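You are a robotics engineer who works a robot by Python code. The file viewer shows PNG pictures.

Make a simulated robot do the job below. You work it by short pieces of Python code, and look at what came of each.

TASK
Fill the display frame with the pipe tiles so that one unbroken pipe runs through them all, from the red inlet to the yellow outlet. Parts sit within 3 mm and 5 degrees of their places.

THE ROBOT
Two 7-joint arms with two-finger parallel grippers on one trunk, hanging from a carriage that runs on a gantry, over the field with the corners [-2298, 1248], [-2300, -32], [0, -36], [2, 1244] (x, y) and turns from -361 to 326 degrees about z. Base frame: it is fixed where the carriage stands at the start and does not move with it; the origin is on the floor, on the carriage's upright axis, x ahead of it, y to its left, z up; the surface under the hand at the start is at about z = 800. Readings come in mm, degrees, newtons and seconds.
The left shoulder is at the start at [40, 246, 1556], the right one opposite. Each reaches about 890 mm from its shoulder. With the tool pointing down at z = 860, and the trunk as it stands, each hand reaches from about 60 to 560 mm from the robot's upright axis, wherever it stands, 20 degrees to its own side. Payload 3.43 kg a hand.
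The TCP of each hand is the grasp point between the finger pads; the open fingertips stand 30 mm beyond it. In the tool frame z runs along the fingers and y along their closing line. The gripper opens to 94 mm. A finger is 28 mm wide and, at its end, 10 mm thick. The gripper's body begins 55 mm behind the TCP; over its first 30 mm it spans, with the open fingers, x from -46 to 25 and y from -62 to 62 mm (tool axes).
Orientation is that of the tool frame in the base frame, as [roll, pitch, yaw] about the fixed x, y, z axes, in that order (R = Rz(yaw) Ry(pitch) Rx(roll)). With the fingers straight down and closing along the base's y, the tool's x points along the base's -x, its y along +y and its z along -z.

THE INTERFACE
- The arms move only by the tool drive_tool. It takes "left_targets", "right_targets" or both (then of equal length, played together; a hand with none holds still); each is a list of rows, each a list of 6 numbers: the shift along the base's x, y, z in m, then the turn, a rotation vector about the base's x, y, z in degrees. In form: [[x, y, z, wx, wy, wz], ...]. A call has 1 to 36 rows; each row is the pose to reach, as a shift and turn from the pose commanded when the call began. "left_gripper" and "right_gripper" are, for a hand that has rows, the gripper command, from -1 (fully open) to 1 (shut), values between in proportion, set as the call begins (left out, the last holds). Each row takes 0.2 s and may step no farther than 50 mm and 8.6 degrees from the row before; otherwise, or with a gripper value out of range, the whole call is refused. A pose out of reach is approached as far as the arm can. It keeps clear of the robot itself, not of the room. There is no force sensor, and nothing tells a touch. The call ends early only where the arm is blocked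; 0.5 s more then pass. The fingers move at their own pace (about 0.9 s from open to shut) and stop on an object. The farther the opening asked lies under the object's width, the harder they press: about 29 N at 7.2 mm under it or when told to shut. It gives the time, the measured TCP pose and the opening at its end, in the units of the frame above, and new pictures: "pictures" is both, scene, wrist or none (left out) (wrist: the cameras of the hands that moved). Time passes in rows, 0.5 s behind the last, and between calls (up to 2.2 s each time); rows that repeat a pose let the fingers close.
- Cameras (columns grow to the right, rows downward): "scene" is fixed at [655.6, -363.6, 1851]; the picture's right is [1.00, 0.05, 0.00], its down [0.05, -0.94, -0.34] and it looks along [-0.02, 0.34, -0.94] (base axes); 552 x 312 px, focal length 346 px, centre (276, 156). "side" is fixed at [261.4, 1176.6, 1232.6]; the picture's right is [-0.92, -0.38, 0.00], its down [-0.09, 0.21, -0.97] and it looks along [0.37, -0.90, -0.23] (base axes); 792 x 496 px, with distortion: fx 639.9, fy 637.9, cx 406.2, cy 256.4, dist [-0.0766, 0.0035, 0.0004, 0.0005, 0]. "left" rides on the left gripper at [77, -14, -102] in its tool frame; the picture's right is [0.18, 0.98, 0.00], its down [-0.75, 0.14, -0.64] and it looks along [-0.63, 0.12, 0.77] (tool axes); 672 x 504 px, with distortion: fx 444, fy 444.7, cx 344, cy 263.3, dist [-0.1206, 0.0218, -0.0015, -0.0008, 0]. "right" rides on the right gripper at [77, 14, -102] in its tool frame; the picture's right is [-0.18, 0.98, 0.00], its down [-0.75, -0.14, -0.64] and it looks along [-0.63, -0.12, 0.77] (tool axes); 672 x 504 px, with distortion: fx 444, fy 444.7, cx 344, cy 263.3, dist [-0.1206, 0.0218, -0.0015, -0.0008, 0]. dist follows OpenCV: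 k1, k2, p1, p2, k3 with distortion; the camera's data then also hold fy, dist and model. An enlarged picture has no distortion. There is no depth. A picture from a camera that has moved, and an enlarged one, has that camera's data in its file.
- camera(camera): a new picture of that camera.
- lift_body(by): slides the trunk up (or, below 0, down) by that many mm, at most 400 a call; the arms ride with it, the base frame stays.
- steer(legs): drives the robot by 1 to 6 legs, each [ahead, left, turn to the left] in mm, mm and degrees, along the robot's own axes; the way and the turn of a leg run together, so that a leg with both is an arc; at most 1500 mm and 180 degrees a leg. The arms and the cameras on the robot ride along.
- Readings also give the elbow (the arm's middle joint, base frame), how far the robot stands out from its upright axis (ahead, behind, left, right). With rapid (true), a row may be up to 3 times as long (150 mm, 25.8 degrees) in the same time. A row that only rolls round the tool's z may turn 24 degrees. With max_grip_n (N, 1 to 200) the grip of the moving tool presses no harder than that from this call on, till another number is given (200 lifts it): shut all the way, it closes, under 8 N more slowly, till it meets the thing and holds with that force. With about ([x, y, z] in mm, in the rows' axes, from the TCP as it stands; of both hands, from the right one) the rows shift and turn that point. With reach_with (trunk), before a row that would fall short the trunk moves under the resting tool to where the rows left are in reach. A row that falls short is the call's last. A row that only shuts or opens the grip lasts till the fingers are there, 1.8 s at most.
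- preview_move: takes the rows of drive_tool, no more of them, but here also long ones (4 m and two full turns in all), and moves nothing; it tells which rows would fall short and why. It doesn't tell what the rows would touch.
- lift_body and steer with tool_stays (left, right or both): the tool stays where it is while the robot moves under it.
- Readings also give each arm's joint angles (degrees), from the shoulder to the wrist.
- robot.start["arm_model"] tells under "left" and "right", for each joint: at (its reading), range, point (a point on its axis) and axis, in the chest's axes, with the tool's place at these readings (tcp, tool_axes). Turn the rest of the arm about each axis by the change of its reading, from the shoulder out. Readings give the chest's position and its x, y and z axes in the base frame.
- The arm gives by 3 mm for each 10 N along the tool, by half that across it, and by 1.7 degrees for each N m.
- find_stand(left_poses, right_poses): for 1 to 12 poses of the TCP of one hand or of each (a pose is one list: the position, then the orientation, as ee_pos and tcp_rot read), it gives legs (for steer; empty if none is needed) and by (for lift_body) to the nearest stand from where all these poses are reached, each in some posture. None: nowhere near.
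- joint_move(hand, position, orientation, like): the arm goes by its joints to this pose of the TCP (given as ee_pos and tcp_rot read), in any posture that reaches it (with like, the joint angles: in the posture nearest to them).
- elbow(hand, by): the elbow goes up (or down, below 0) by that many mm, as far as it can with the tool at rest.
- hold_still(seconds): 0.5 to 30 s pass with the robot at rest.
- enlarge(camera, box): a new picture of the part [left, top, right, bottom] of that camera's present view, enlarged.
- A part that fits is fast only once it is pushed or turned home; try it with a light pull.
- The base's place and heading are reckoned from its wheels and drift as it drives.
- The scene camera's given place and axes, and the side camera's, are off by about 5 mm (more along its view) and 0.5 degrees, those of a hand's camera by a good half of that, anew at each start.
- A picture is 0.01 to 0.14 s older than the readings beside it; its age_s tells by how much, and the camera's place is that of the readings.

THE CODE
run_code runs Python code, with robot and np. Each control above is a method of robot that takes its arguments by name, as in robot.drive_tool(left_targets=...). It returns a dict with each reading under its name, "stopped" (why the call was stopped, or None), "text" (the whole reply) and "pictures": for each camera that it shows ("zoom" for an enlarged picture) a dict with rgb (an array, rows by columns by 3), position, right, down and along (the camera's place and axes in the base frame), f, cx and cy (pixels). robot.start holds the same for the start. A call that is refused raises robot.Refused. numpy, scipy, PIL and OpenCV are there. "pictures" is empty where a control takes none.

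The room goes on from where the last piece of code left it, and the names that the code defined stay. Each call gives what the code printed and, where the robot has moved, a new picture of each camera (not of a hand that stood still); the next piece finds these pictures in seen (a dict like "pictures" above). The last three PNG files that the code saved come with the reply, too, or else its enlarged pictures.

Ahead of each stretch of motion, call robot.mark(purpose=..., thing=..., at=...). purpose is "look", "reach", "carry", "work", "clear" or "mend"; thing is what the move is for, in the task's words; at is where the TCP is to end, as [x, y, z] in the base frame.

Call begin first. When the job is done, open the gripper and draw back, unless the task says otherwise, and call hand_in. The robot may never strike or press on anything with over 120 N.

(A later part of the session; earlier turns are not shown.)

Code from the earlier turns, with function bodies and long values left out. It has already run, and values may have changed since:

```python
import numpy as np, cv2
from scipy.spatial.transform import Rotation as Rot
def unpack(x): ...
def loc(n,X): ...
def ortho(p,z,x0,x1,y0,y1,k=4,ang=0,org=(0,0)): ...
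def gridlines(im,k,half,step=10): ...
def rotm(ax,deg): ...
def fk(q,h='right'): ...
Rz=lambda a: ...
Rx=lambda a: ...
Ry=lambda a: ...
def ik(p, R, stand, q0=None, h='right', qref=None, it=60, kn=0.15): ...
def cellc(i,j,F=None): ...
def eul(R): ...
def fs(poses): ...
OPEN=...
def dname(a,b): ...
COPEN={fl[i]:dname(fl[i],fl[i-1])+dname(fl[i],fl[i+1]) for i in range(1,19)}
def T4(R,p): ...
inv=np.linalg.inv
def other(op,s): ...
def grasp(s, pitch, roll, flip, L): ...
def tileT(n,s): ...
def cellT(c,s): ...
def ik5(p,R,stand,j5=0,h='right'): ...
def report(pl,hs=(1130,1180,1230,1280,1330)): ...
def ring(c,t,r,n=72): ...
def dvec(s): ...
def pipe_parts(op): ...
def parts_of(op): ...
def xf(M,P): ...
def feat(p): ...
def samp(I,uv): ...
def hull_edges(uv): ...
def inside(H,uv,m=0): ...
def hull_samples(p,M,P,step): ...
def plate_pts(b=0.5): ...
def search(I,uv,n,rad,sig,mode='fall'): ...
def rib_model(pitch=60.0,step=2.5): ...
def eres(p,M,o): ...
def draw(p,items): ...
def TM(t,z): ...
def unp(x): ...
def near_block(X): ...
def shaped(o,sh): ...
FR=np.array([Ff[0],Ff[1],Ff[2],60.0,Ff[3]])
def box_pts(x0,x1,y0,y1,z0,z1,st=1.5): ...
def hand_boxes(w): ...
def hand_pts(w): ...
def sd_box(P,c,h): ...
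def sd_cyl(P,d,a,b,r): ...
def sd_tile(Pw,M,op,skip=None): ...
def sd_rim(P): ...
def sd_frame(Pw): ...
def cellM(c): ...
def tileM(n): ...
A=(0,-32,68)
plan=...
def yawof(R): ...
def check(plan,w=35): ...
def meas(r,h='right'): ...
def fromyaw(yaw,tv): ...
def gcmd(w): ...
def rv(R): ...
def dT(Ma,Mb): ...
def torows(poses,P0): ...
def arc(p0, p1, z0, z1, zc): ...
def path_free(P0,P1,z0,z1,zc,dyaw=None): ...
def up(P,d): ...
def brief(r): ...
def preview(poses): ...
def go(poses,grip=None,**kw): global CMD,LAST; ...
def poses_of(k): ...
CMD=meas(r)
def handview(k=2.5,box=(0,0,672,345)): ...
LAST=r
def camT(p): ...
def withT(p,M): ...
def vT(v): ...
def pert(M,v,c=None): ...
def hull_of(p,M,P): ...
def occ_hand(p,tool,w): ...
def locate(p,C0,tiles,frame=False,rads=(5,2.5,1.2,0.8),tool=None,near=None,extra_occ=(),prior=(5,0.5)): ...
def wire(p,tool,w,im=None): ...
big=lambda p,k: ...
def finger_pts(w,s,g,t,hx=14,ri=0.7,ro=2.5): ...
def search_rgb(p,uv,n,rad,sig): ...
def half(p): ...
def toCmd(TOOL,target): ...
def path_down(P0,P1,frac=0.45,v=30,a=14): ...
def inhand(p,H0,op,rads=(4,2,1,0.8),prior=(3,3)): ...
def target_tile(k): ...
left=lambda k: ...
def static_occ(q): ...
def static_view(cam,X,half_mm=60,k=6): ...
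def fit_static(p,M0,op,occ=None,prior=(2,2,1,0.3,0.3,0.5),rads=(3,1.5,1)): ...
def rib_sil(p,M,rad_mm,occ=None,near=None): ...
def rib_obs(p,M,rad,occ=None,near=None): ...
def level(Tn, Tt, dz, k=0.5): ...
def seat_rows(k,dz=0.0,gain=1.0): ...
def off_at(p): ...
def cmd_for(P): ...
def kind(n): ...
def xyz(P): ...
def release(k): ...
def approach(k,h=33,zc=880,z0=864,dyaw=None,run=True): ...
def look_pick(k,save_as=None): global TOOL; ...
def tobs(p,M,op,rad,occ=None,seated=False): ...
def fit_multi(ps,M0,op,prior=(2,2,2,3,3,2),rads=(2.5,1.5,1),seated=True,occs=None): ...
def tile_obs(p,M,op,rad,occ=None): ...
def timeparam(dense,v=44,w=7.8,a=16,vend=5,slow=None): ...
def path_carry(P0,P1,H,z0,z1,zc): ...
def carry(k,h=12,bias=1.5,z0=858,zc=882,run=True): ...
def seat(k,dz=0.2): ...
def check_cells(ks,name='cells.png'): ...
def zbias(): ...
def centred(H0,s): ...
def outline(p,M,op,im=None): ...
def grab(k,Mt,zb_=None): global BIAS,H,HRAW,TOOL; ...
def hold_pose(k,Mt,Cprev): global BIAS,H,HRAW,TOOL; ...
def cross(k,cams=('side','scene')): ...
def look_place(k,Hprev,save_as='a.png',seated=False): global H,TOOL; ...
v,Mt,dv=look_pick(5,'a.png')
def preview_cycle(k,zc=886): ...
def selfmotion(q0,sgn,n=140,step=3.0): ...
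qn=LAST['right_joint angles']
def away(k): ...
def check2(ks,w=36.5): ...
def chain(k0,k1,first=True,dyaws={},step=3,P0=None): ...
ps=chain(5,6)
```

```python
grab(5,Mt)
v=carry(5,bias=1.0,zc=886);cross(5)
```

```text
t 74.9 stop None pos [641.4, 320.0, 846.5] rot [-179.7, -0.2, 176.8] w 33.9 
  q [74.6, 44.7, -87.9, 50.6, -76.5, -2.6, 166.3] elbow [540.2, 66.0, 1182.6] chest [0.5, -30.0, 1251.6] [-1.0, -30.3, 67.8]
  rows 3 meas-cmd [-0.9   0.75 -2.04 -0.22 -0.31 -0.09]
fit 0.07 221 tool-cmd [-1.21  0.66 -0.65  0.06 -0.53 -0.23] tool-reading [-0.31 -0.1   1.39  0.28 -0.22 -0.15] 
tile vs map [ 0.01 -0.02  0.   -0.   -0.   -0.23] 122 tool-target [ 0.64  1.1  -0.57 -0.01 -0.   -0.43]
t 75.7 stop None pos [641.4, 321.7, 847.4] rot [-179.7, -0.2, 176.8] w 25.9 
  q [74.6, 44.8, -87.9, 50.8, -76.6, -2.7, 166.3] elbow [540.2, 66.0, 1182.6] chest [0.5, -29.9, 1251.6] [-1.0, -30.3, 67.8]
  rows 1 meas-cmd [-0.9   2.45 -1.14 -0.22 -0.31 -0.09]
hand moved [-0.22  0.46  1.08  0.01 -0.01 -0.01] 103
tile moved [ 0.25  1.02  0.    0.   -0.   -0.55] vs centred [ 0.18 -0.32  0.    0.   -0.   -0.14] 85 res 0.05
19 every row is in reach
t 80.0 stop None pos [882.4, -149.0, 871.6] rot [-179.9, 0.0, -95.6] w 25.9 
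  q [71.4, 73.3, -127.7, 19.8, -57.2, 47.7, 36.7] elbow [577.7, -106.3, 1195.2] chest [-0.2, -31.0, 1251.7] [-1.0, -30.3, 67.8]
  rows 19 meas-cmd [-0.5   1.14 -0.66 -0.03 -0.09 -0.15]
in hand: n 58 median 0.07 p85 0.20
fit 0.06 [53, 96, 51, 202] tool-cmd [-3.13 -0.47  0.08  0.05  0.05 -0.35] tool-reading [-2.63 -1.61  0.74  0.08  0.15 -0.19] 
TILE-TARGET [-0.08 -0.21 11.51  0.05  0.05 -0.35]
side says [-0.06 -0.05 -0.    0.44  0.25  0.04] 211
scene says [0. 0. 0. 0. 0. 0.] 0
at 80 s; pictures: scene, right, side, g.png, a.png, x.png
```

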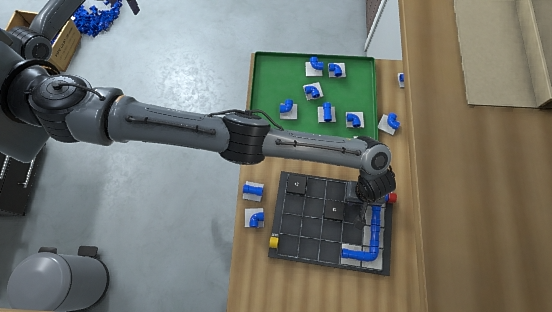

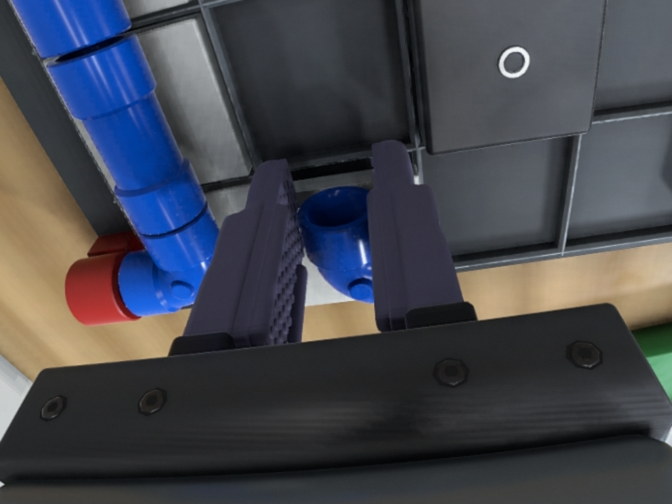

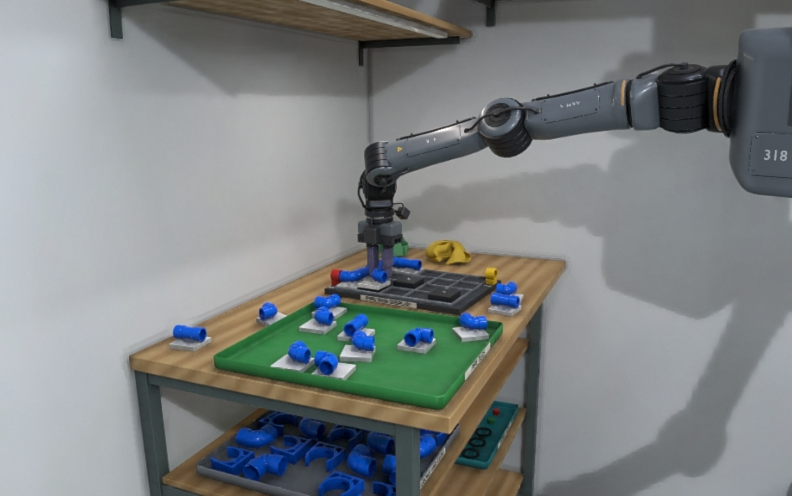

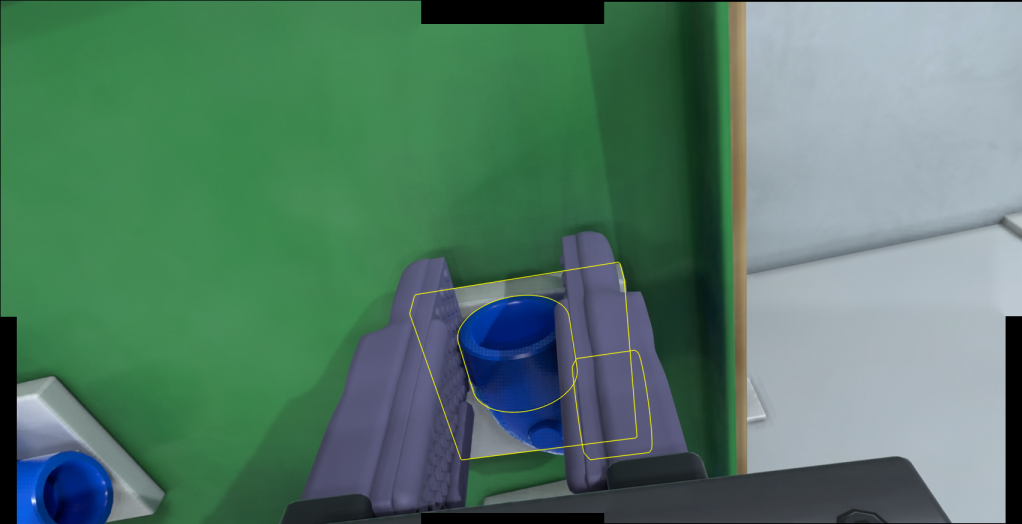

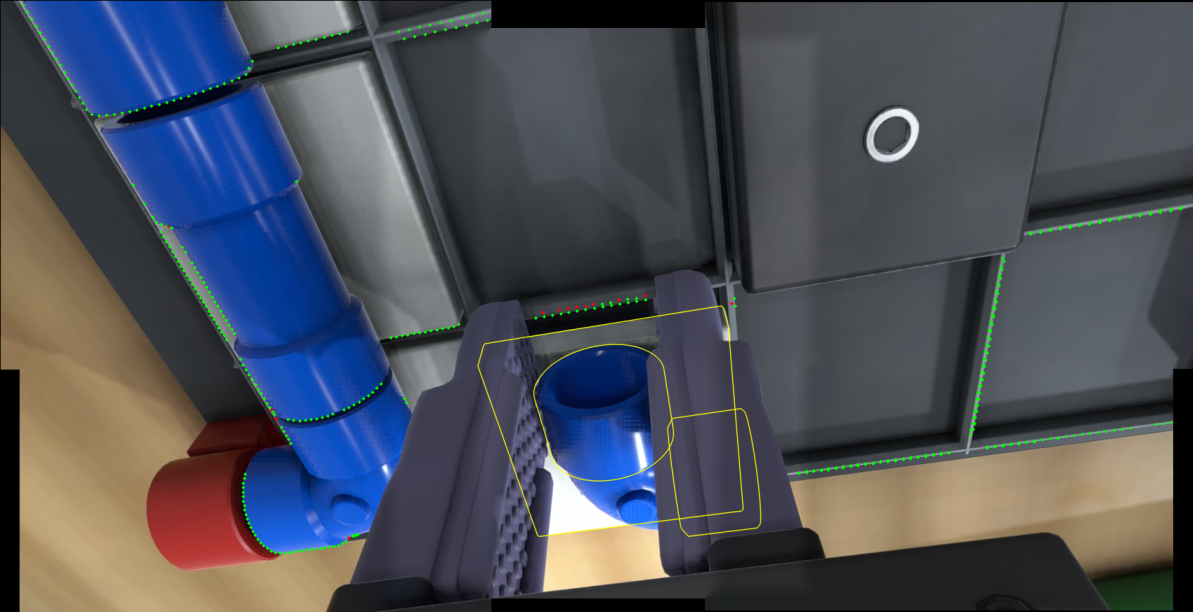

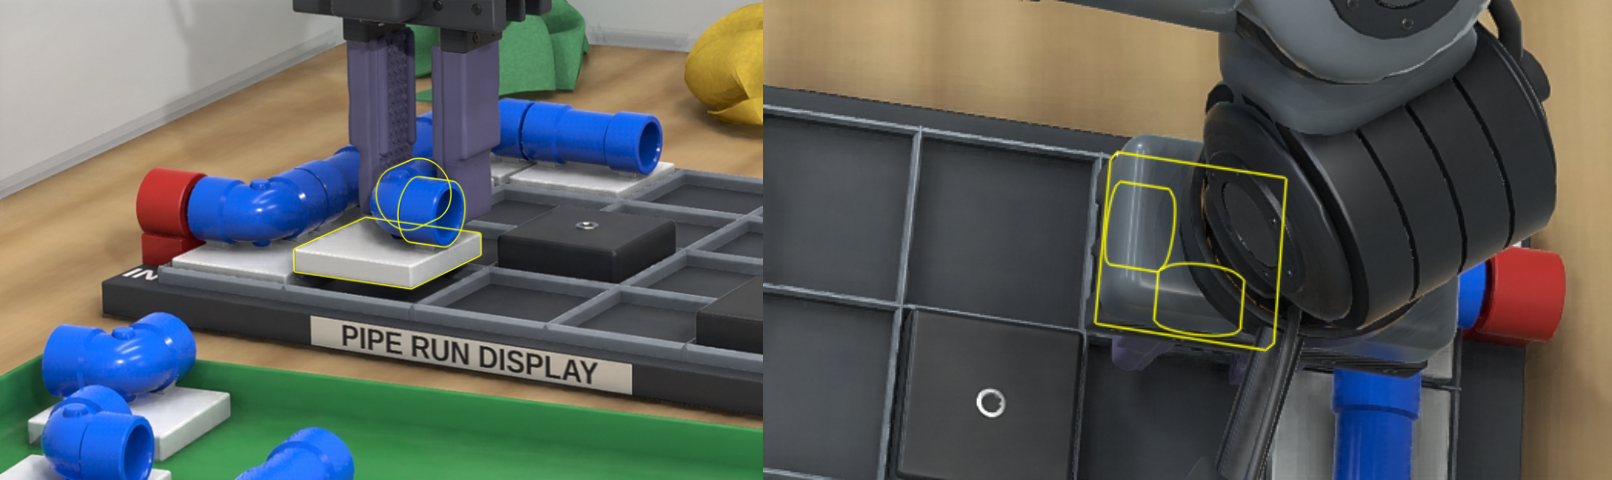

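```python
def nxt(k,dyaw=None,zc=885,look=1):
    ps=chain(k,min(k+look,len(plan)-1) if plan[min(k+look,len(plan)-1)][9]==plan[k][9] else k,first=False,dyaws={k:dyaw})
    t=preview(ps[:36]);print('chain',len(ps),t);assert 'every row is in reach' in t
    approach(k,zc=zc,dyaw=dyaw);return look_pick(k,'a.png')
seat(5,0.2)
release(5)
v,Mt,dv=nxt(6,look=0)
m=check_cells([5])
ps=chain(6,7);print(len(ps),preview(ps))
```

```text
t 81.0 stop None pos [882.0, -149.8, 859.8] rot [179.9, -0.4, -95.1] w 25.9 
  q [68.2, 72.4, -128.2, 19.3, -52.9, 49.9, 40.0] elbow [578.6, -102.6, 1185.1] chest [-0.3, -30.9, 1251.7] [-1.0, -30.3, 67.8]
  rows 3 meas-cmd [-1.14  0.14 -1.16 -0.38  0.17 -0.  ]
in hand: n 44 median 0.11 p85 0.20
fit 0.05 [47, 83, 45, 158] tool-cmd [-2.09 -0.77 -0.01 -0.01  0.1  -0.19] tool-reading [-0.94 -0.91  1.16  0.37 -0.07 -0.19] 
TILE-TARGET [ 0.93 -0.32  0.08 -0.03  0.08  0.15]
t 81.7 stop None pos [882.0, -149.3, 859.8] rot [179.9, -0.4, -95.1] w 34.3 
  q [68.3, 72.4, -128.0, 19.5, -53.1, 49.7, 39.9] elbow [574.6, -103.9, 1188.1] chest [-0.2, -30.9, 1251.7] [-1.0, -30.3, 67.8]
  rows 1 meas-cmd [-1.14  0.64 -1.16 -0.38  0.17 -0.  ]
chain 14 every row is in reach
16 every row is in reach
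t 85.4 stop None pos [640.1, 150.0, 881.4] rot [180.0, 0.0, 0.0] w 34.3 
  q [90.1, 77.0, -109.1, 93.0, -71.0, -0.9, -6.5] elbow [580.6, -111.7, 1241.2] chest [-0.5, -30.4, 1252.3] [-1.0, -30.3, 67.8]
  rows 16 meas-cmd [-1.55 -0.23 -0.17 -0.   -0.   -0.29]
fit 0.08 379 tool-cmd [-1.72 -1.05  0.43  0.24  0.3  -0.43] tool-reading [-0.18 -0.82  0.6   0.24  0.3  -0.14] 
tile vs map [-0.    0.   -0.    0.   -0.   -0.01] 192 tool-target [ 0.22 -0.21 33.55  0.24  0.3  -0.43]
cell (3, 0) dx dy dz [ 0.46  0.06 -0.07] rot [ 0.21  0.37 -0.09] [202, 146] 0.18
20 every row is in reach
at 85 s; pictures: scene, right, side, s.png, a.png, cells.png
```

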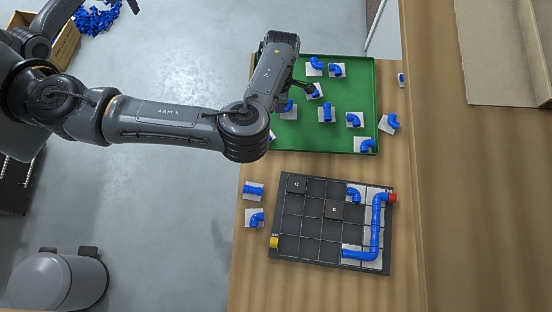

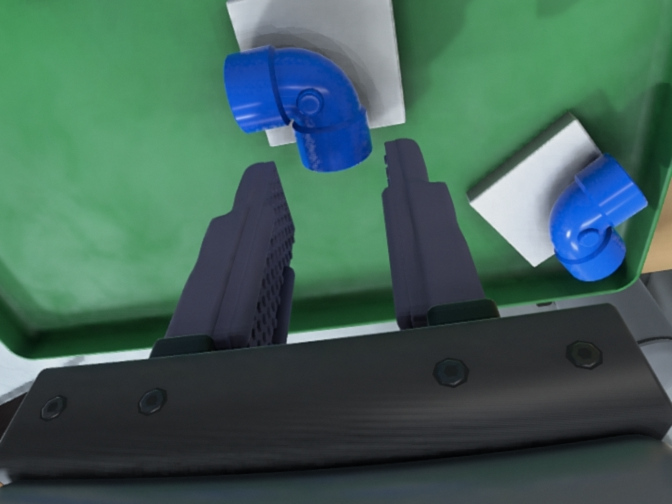

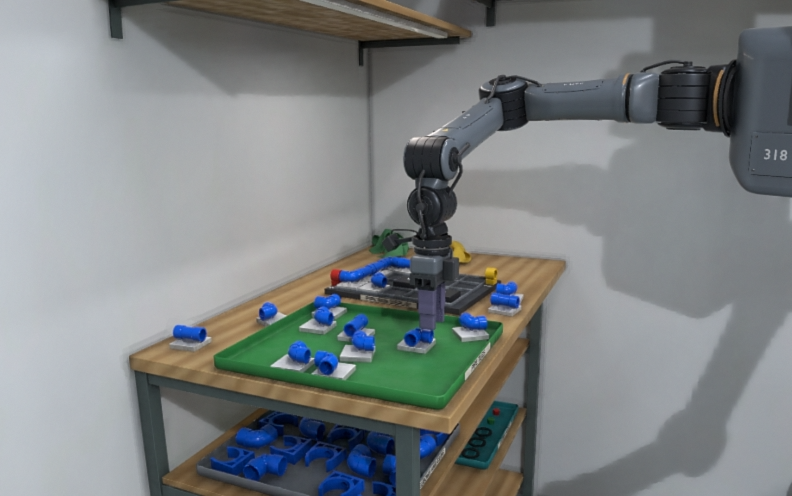

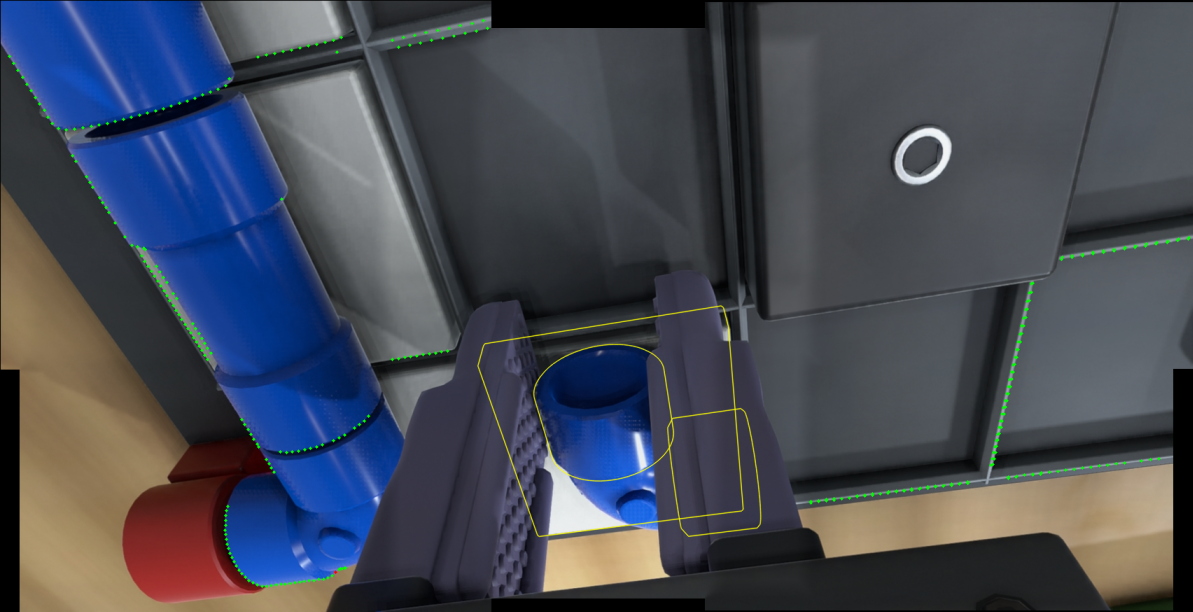

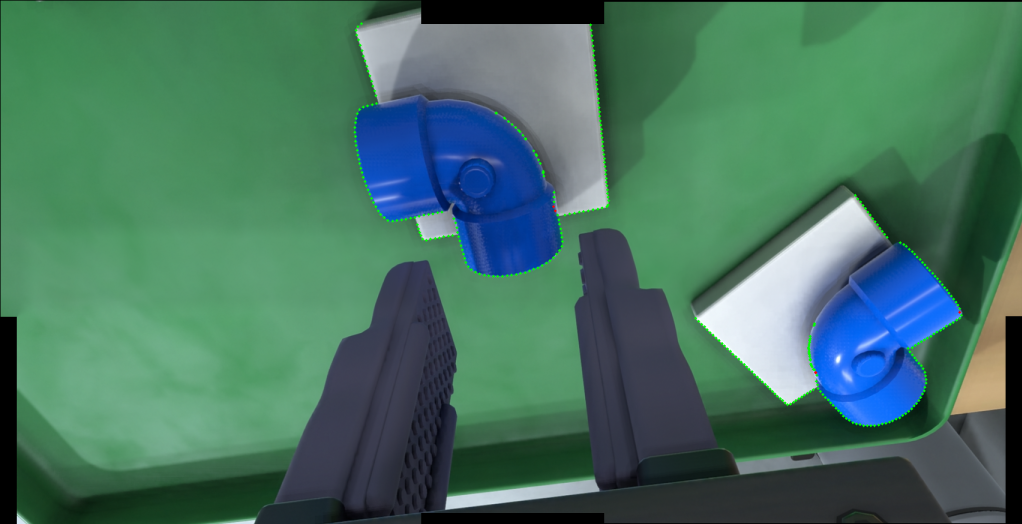

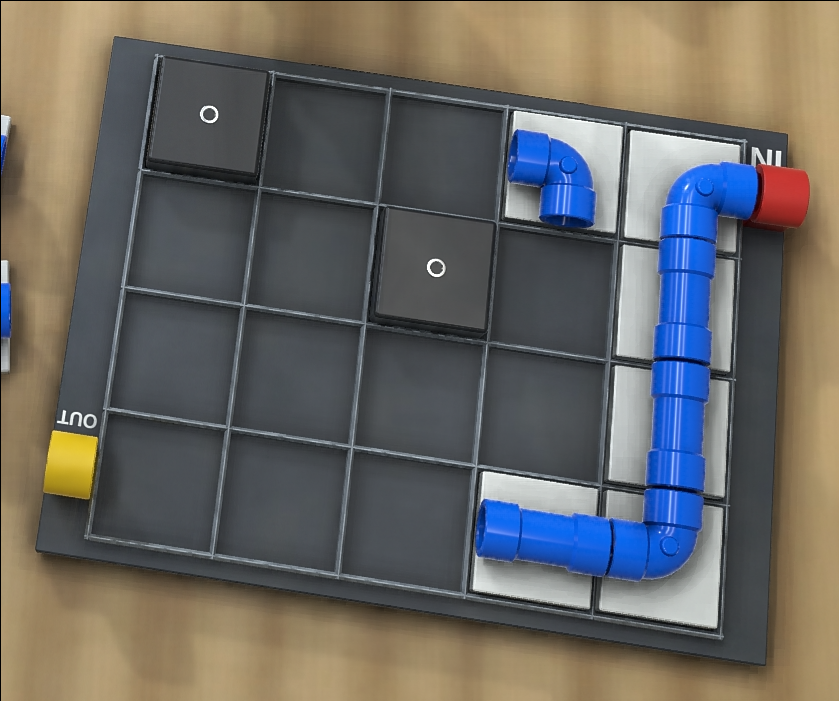

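```python
grab(6,Mt)
v=carry(6,bias=1.0,zc=886);cross(6)
```

```text
t 86.3 stop None pos [638.7, 151.3, 847.3] rot [179.8, -0.4, 0.6] w 34.3 
  q [89.5, 74.7, -114.8, 91.1, -64.9, -1.0, -6.6] elbow [585.3, -101.6, 1235.9] chest [-0.0, -30.2, 1251.2] [-1.0, -30.3, 67.8]
  rows 3 meas-cmd [-2.73  0.85 -1.46  0.04 -0.1  -0.11]
fit 0.06 172 tool-cmd [-2.15 -0.7  -0.11  0.24  0.16 -0.37] tool-reading [ 0.58 -1.55  1.35  0.2   0.26 -0.26] 
tile vs map [-0.09  0.04  0.   -0.    0.   -0.32] 105 tool-target [-0.43  0.36  0.2   0.01 -0.14  0.06]
t 87.2 stop None pos [638.7, 151.1, 847.3] rot [179.8, -0.4, 0.6] w 26.2 
  q [89.5, 74.8, -114.8, 91.1, -64.9, -1.0, -6.6] elbow [585.3, -101.6, 1235.9] chest [0.1, -30.3, 1251.2] [-1.0, -30.3, 67.8]
  rows 1 meas-cmd [-2.73  0.65 -1.46  0.04 -0.1  -0.11]
hand moved [ 0.02 -0.06  0.1  -0.01 -0.    0.  ] 64
tile moved [ 0.06  0.33  0.   -0.    0.   -0.33] vs centred [ 0.06 -0.    0.   -0.    0.   -0.39] 103 res 0.05
19 every row is in reach
t 91.4 stop None pos [810.7, -261.9, 871.7] rot [-179.8, -0.1, -95.2] w 26.2 
  q [72.9, 102.4, -111.9, 54.2, -58.9, 24.4, 30.9] elbow [539.8, -256.4, 1252.9] chest [0.1, -30.3, 1250.9] [-1.0, -30.3, 67.8]
  rows 19 meas-cmd [-0.29  0.79 -1.3   0.02 -0.2  -0.  ]
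in hand: n 72 median 0.03 p85 0.11
fit 0.06 [67, 45, 109, 350] tool-cmd [-3.06 -0.2  -0.55  0.23 -0.18 -0.17] tool-reading [-2.77 -0.98  0.75  0.2   0.02 -0.17] 
TILE-TARGET [-0.71  0.92 11.69  0.23 -0.18 -0.17]
side says [ 0.13 -0.05  0.61  0.51 -0.04  0.34] 105
scene says [ 0.12 -0.09 -0.   -0.    0.   -0.18] 127
at 91 s; pictures: scene, right, side, g.png, a.png, x.png
```

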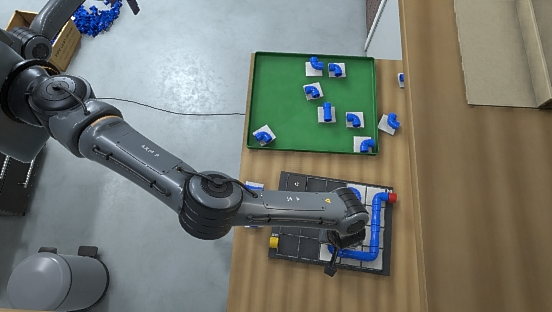

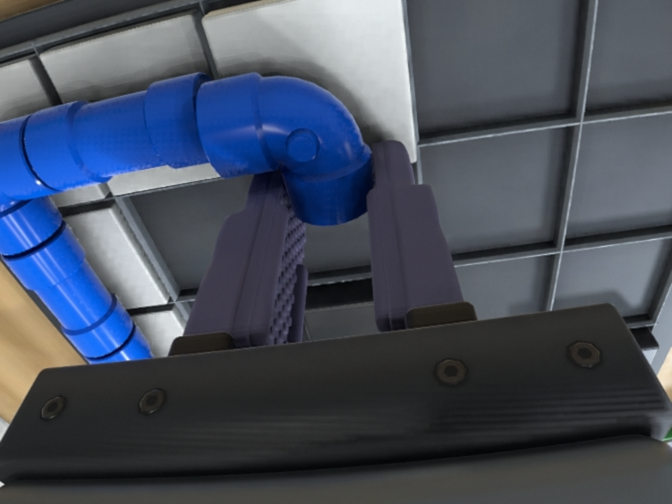

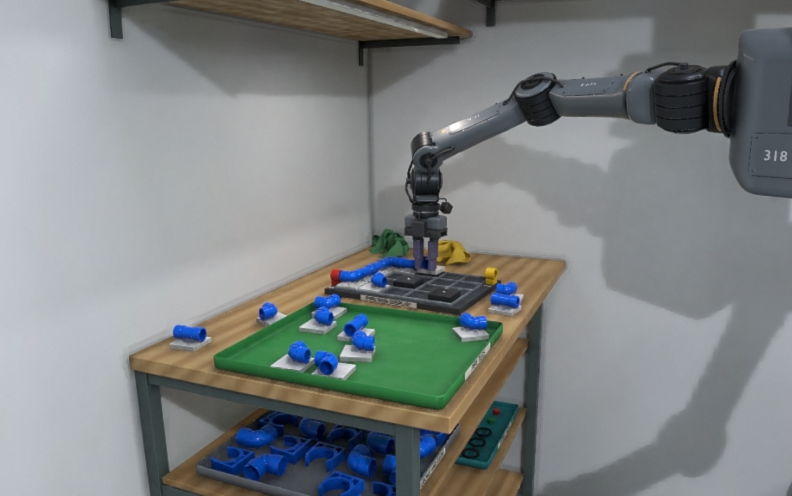

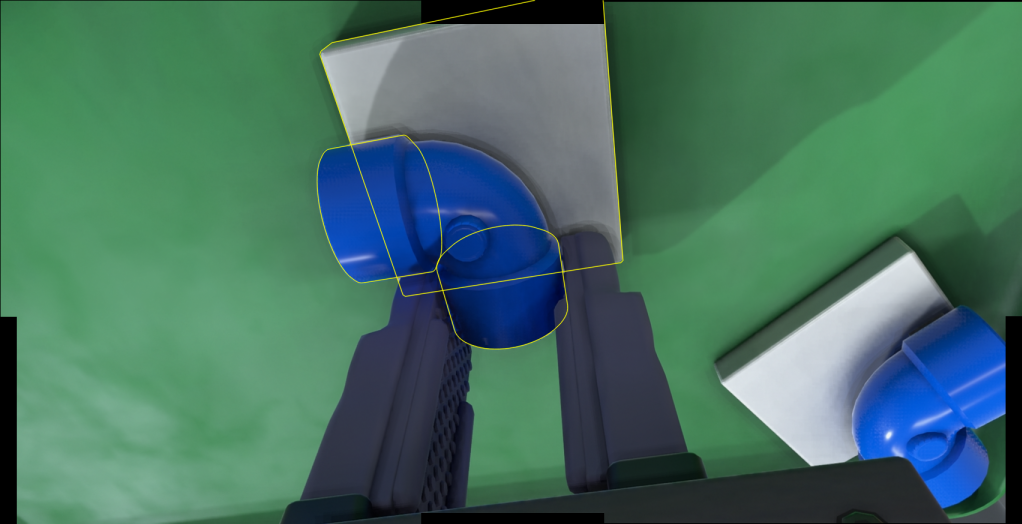

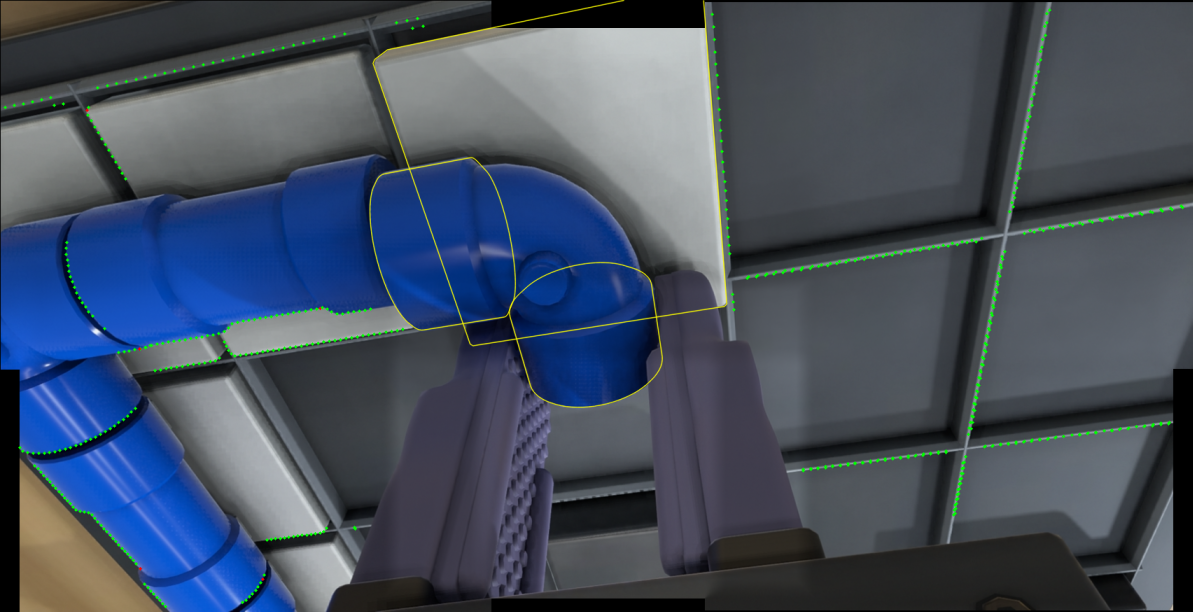

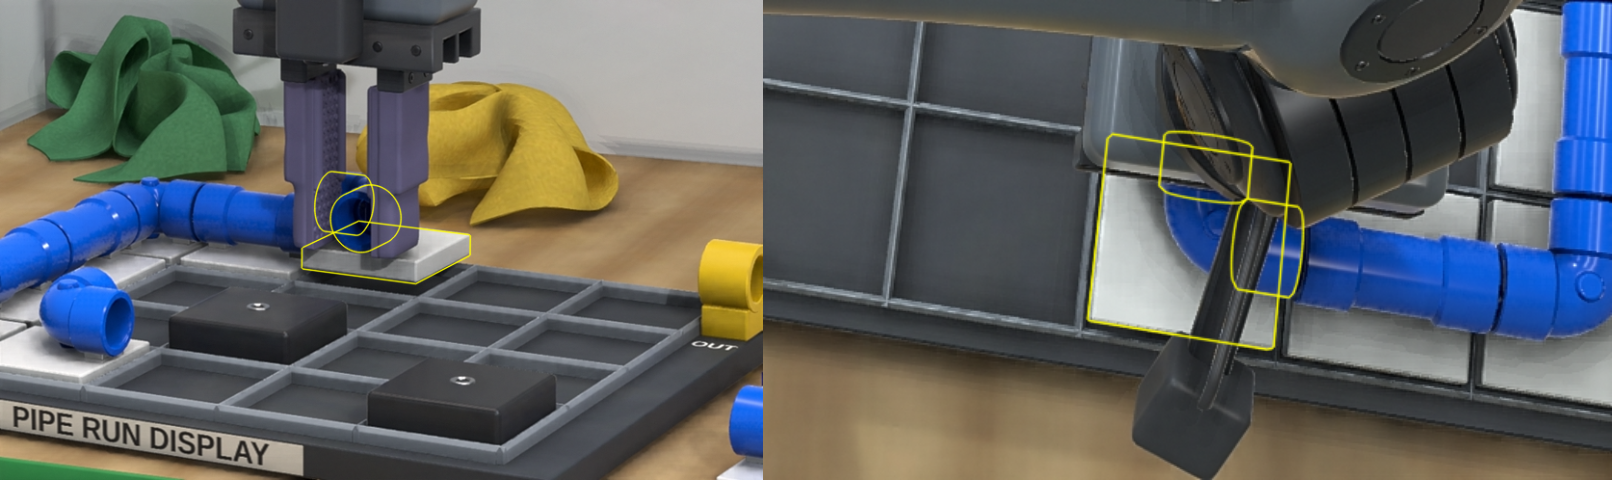

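```python
WO=32
seat(6,0.2)
release(6)
v,Mt,dv=nxt(7,look=0)
m=check_cells([6])
ps=chain(7,8);print(len(ps),preview(ps))
```

```text
t 92.3 stop None pos [810.4, -263.5, 860.4] rot [-179.9, -0.1, -95.2] w 26.2 
  q [73.0, 101.0, -115.5, 53.0, -55.8, 26.4, 32.4] elbow [542.6, -253.8, 1246.4] chest [-0.0, -30.2, 1250.9] [-1.0, -30.3, 67.8]
  rows 3 meas-cmd [-1.26  0.03 -1.05  0.15 -0.2  -0.18]
in hand: n 87 median 0.06 p85 0.08
fit 0.06 [52, 41, 108, 327] tool-cmd [-2.29 -0.94 -0.35  0.28 -0.2  -0.32] tool-reading [-1.03 -0.97  0.7   0.14 -0.   -0.14] 
TILE-TARGET [ 0.7  -0.71  0.37  0.17 -0.11 -0.15]
t 93.1 stop None pos [810.5, -263.5, 860.5] rot [-179.9, -0.1, -95.2] w 31.8 
  q [73.0, 101.0, -115.4, 53.0, -55.8, 26.4, 32.4] elbow [543.5, -252.0, 1246.7] chest [0.1, -30.3, 1250.9] [-1.0, -30.3, 67.8]
  rows 1 meas-cmd [-1.16  0.03 -0.95  0.15 -0.2  -0.18]
chain 12 every row is in reach
17 every row is in reach
t 97.0 stop None pos [936.5, 44.4, 882.4] rot [-179.9, -22.1, 1.1] w 31.8 
  q [71.2, 66.8, -91.7, 28.9, -55.2, 1.2, -57.0] elbow [577.9, -59.7, 1200.0] chest [-0.2, -30.8, 1254.2] [-1.0, -30.3, 67.8]
  rows 17 meas-cmd [ 0.07  0.1  -3.1   0.09 -0.1  -0.01]
fit 0.05 375 tool-cmd [-1.35 -1.34 -0.16 -0.01  0.08 -0.25] tool-reading [-1.42 -1.44  2.94 -0.11  0.18 -0.24] 
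tile vs map [ 0.01  0.   -0.   -0.   -0.   -0.12] 105 tool-target [ 1.25 -0.97 32.7  -0.01  0.08 -0.25]
cell (2, 3) dx dy dz [ 0.57 -0.68  0.05] rot [ 0.23  0.32 -0.06] [196, 173] 0.23
19 every row is in reach
at 97 s; pictures: scene, right, side, s.png, a.png, cells.png
```

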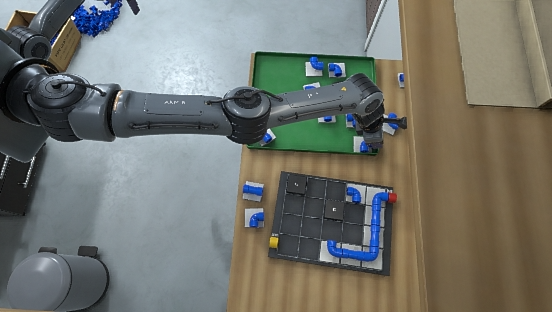

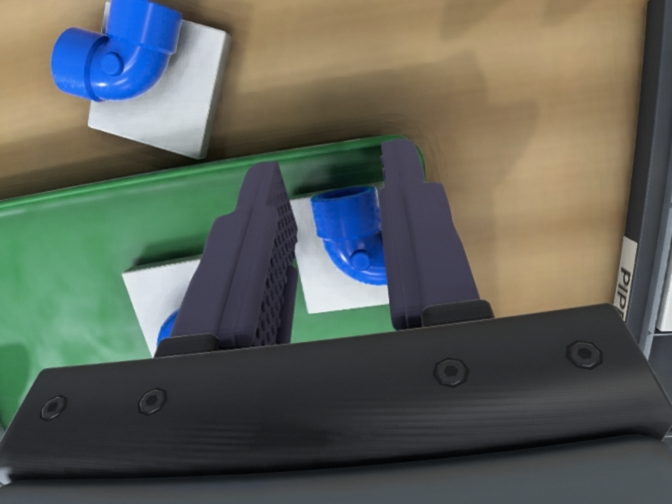

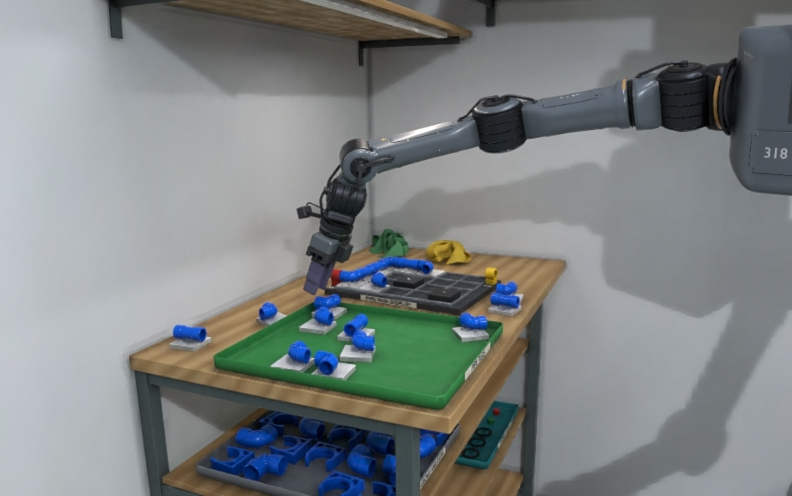

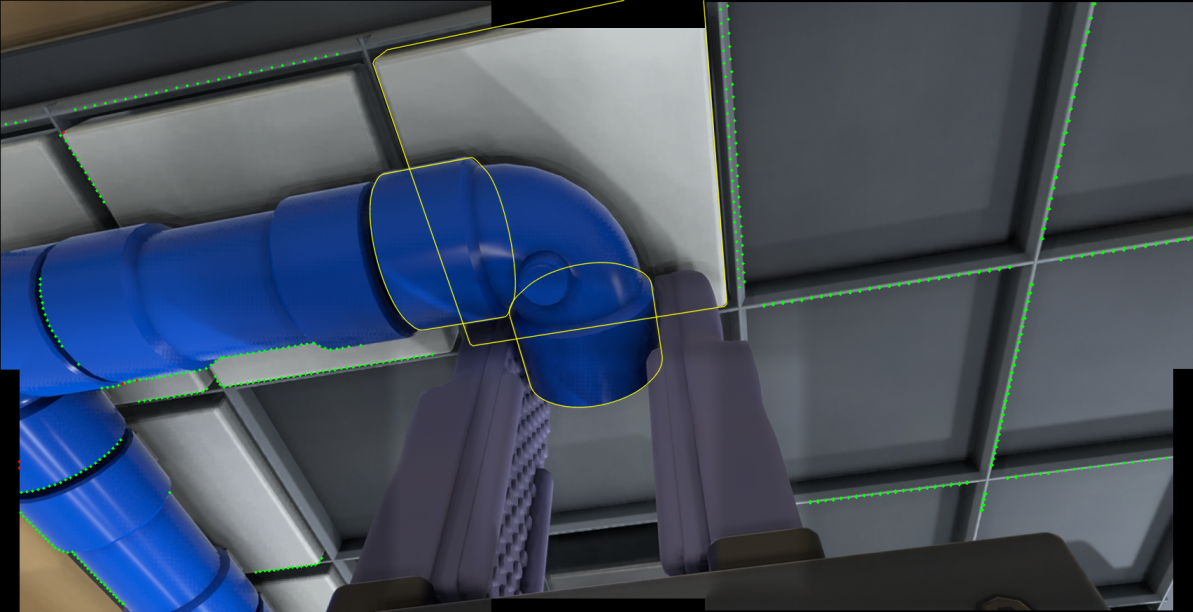

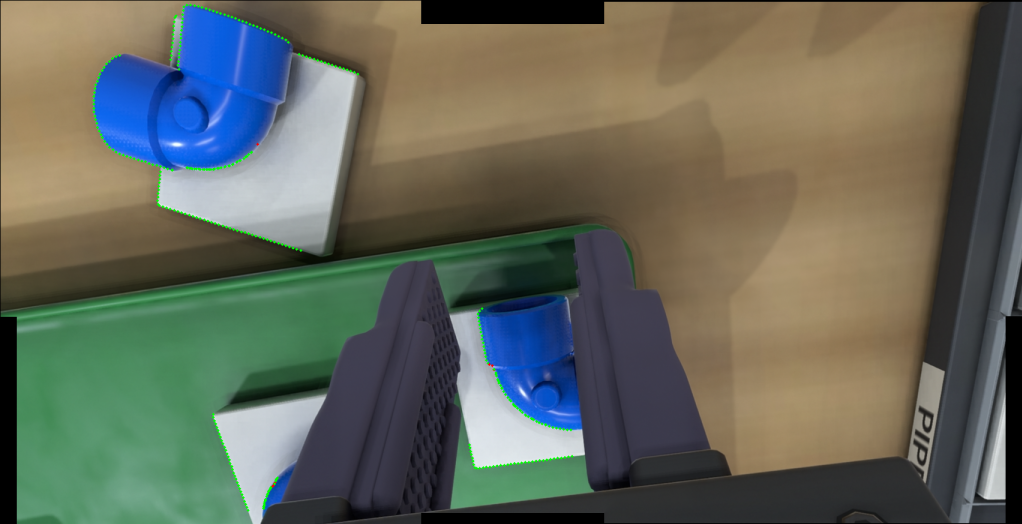

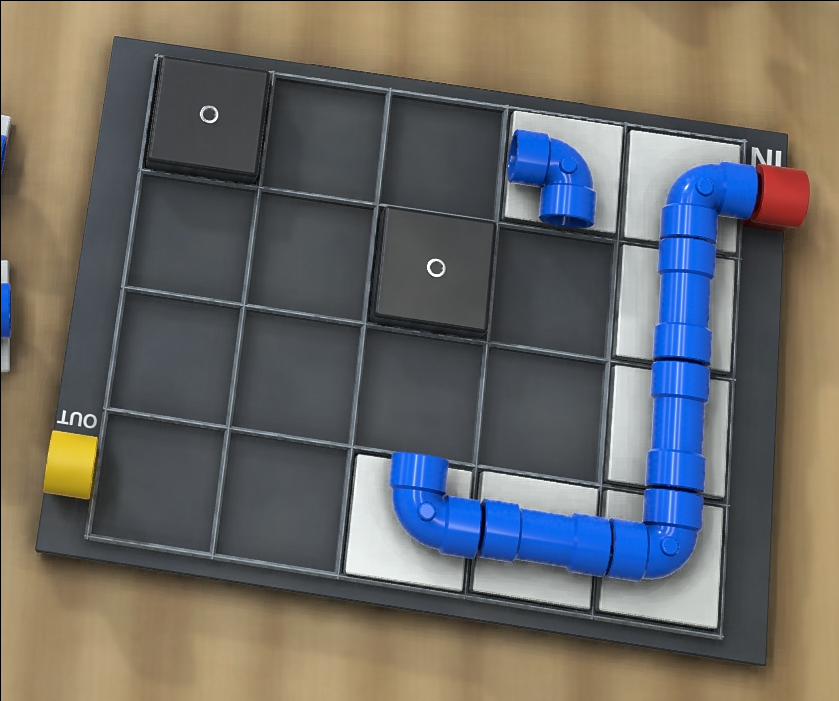

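```python
grab(7,Mt)
v=carry(7,bias=1.0,zc=886);cross(7)
```

```text
t 98.0 stop None pos [934.9, 44.8, 852.2] rot [-179.9, -22.1, 1.1] w 31.8 
  q [66.7, 62.2, -92.4, 22.0, -51.5, 5.4, -56.7] elbow [570.4, -37.6, 1180.9] chest [-0.2, -30.6, 1254.2] [-1.0, -30.3, 67.8]
  rows 3 meas-cmd [-0.29 -0.43 -0.98  0.08 -0.01 -0.14]
fit 0.07 221 tool-cmd [-1.5  -0.93  0.31  0.04  0.21 -0.36] tool-reading [-1.21 -0.5   1.29 -0.05  0.23 -0.23] 
tile vs map [-0.17 -0.17  0.    0.   -0.    0.46] 55 tool-target [-0.14  0.37  0.85  0.05  0.13 -0.23]
t 98.9 stop None pos [934.9, 44.8, 852.3] rot [-179.9, -22.1, 1.1] w 25.9 
  q [66.7, 62.2, -92.4, 22.0, -51.5, 5.3, -56.7] elbow [570.4, -37.6, 1180.9] chest [-0.2, -30.7, 1254.2] [-1.0, -30.3, 67.8]
  rows 1 meas-cmd [-0.29 -0.43 -0.88  0.08 -0.01 -0.14]
hand moved [-0.07 -0.09  0.16  0.01 -0.    0.02] 159
tile moved [ 0.    0.21 -0.    0.    0.   -0.07] vs centred [ 0.01 -0.17 -0.    0.    0.    0.02] 45 res 0.05
14 every row is in reach
t 102.0 stop None pos [835.0, -231.8, 877.5] rot [-179.8, -21.7, -5.3] w 25.9 
  q [71.4, 112.0, -109.7, 76.4, -38.7, 0.4, -46.9] elbow [507.7, -299.1, 1278.4] chest [-0.1, -30.7, 1253.3] [-1.0, -30.3, 67.8]
  rows 14 meas-cmd [-2.27  3.02 -0.36  0.14  0.16  0.38]
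in hand: n 45 median 0.08 p85 0.22
fit 0.13 [30, 48, 19, 94, 184, 94, 191] tool-cmd [-2.58  0.48  0.63  0.16  0.26  0.12] tool-reading [-0.31 -2.54  1.    0.03  0.09 -0.27] 
TILE-TARGET [ 0.45  2.04 13.08  0.16  0.26  0.12]
side says [ 0.22 -0.05  0.15  0.03  0.24  0.02] 70
scene says [0. 0. 0. 0. 0. 0.] 0
at 102 s; pictures: scene, right, side, g.png, a.png, x.png
```

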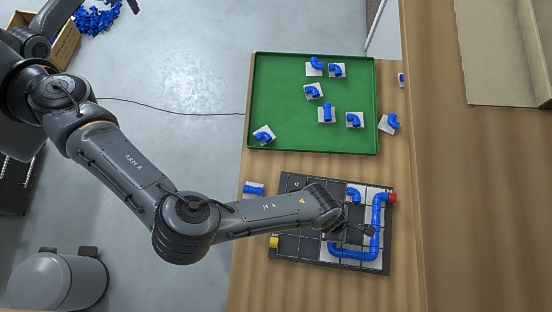

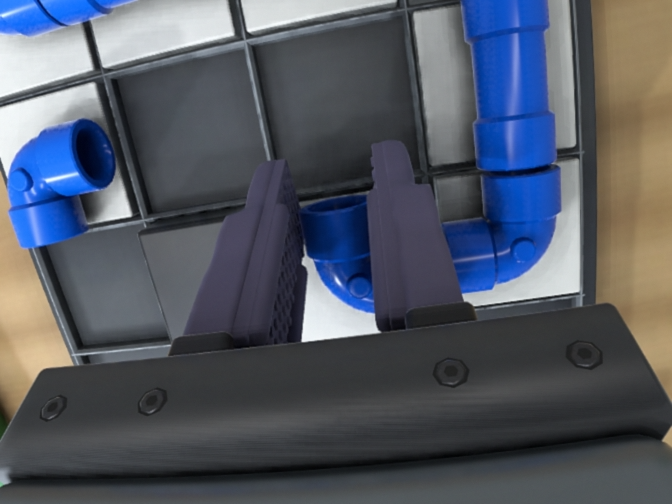

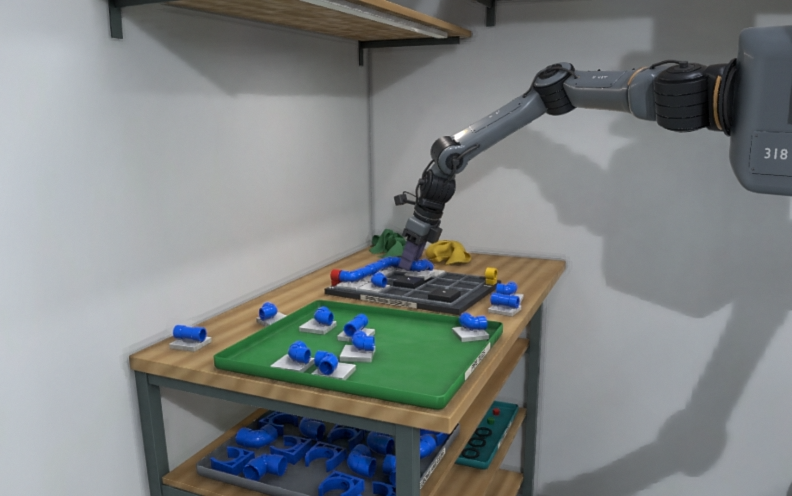

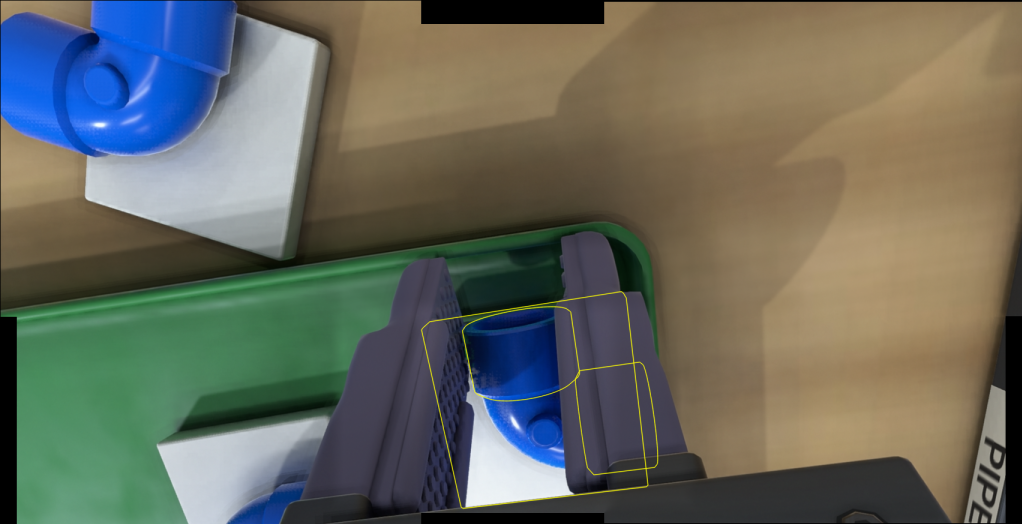

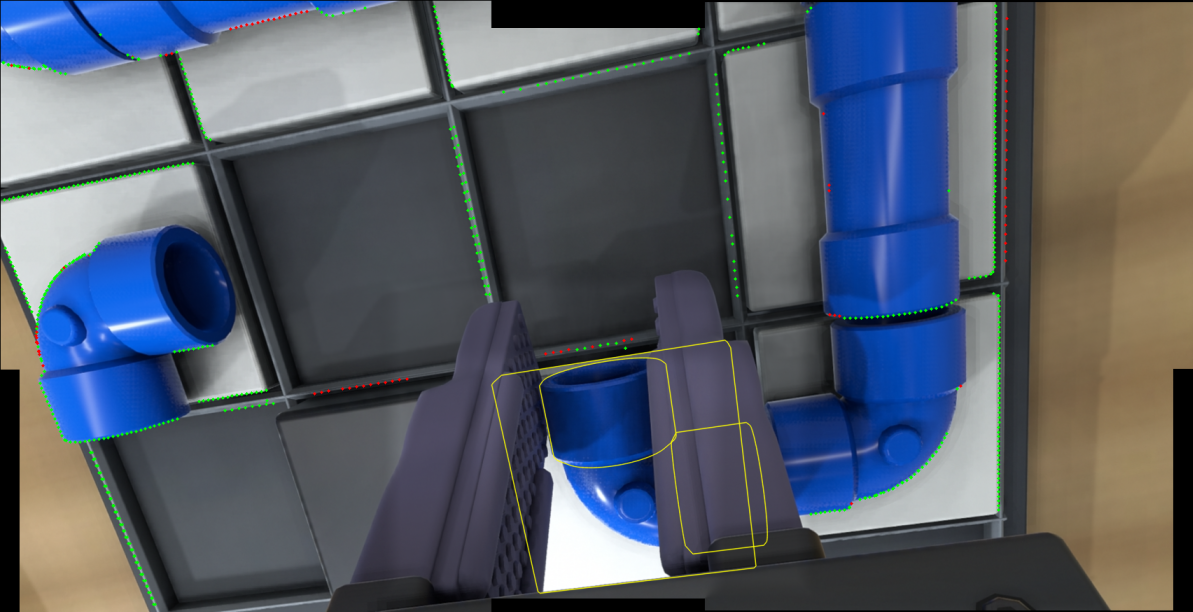

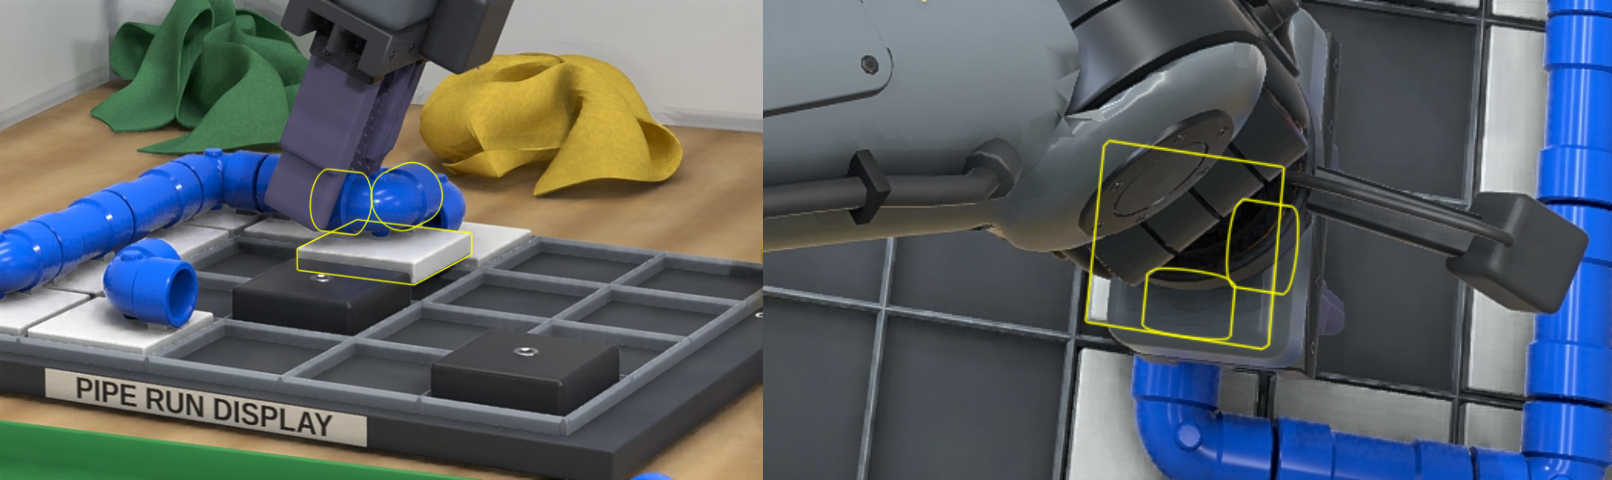

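```python
seat(7,0.2)
release(7)
v,Mt,dv=nxt(8,look=0)
m=check_cells([7])
ps=chain(8,9);print(len(ps),preview(ps))
```

```text
t 103.0 stop None pos [837.6, -234.9, 865.2] rot [-179.9, -21.6, -5.9] w 25.9 
  q [71.7, 110.7, -112.6, 75.2, -36.4, 0.7, -45.6] elbow [514.4, -296.9, 1271.0] chest [-0.0, -30.8, 1253.3] [-1.0, -30.3, 67.8]
  rows 3 meas-cmd [ 0.87  1.95  0.16  0.14  0.4  -0.13]
in hand: n 40 median 0.10 p85 0.31
fit 0.09 [1, 28, 15, 84, 102, 71, 148] tool-cmd [-1.94  0.4   0.43  0.21  0.31 -0.25] tool-reading [-2.81 -1.56  0.27  0.07 -0.09 -0.12] 
TILE-TARGET [ 0.61  0.1   0.02  0.13  0.18 -0.37]
t 103.8 stop None pos [837.1, -237.1, 864.7] rot [-179.9, -21.6, -5.9] w 31.8 
  q [71.6, 110.8, -112.7, 75.2, -36.3, 0.8, -45.6] elbow [514.4, -296.9, 1271.0] chest [-0.0, -30.8, 1253.3] [-1.0, -30.3, 67.8]
  rows 1 meas-cmd [ 0.37 -0.25 -0.34  0.14  0.4  -0.13]
chain 13 every row is in reach
15 every row is in reach
t 107.3 stop None pos [723.5, 222.6, 880.9] rot [-180.0, -0.2, 17.4] w 31.8 
  q [82.7, 59.4, -99.6, 57.3, -74.7, 5.2, -40.8] elbow [572.8, -10.1, 1218.9] chest [0.6, -30.5, 1250.5] [-1.0, -30.3, 67.8]
  rows 15 meas-cmd [ 0.1   0.77 -0.85  0.06 -0.19  0.17]
fit 0.07 426 tool-cmd [-0.01 -0.39  0.31 -0.21  0.45 -0.  ] tool-reading [-0.1  -1.16  1.16 -0.27  0.64 -0.17] 
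tile vs map [ 0.07  0.01  0.   -0.    0.   -0.18] 209 tool-target [ 2.12  0.34 33.61 -0.21  0.45 -0.  ]
cell (2, 2) dx dy dz [ 0.63 -0.79 -0.19] rot [0.47 0.4  0.19] [181, 31] 0.1
18 every row is in reach
at 107 s; pictures: scene, right, side, s.png, a.png, cells.png
```

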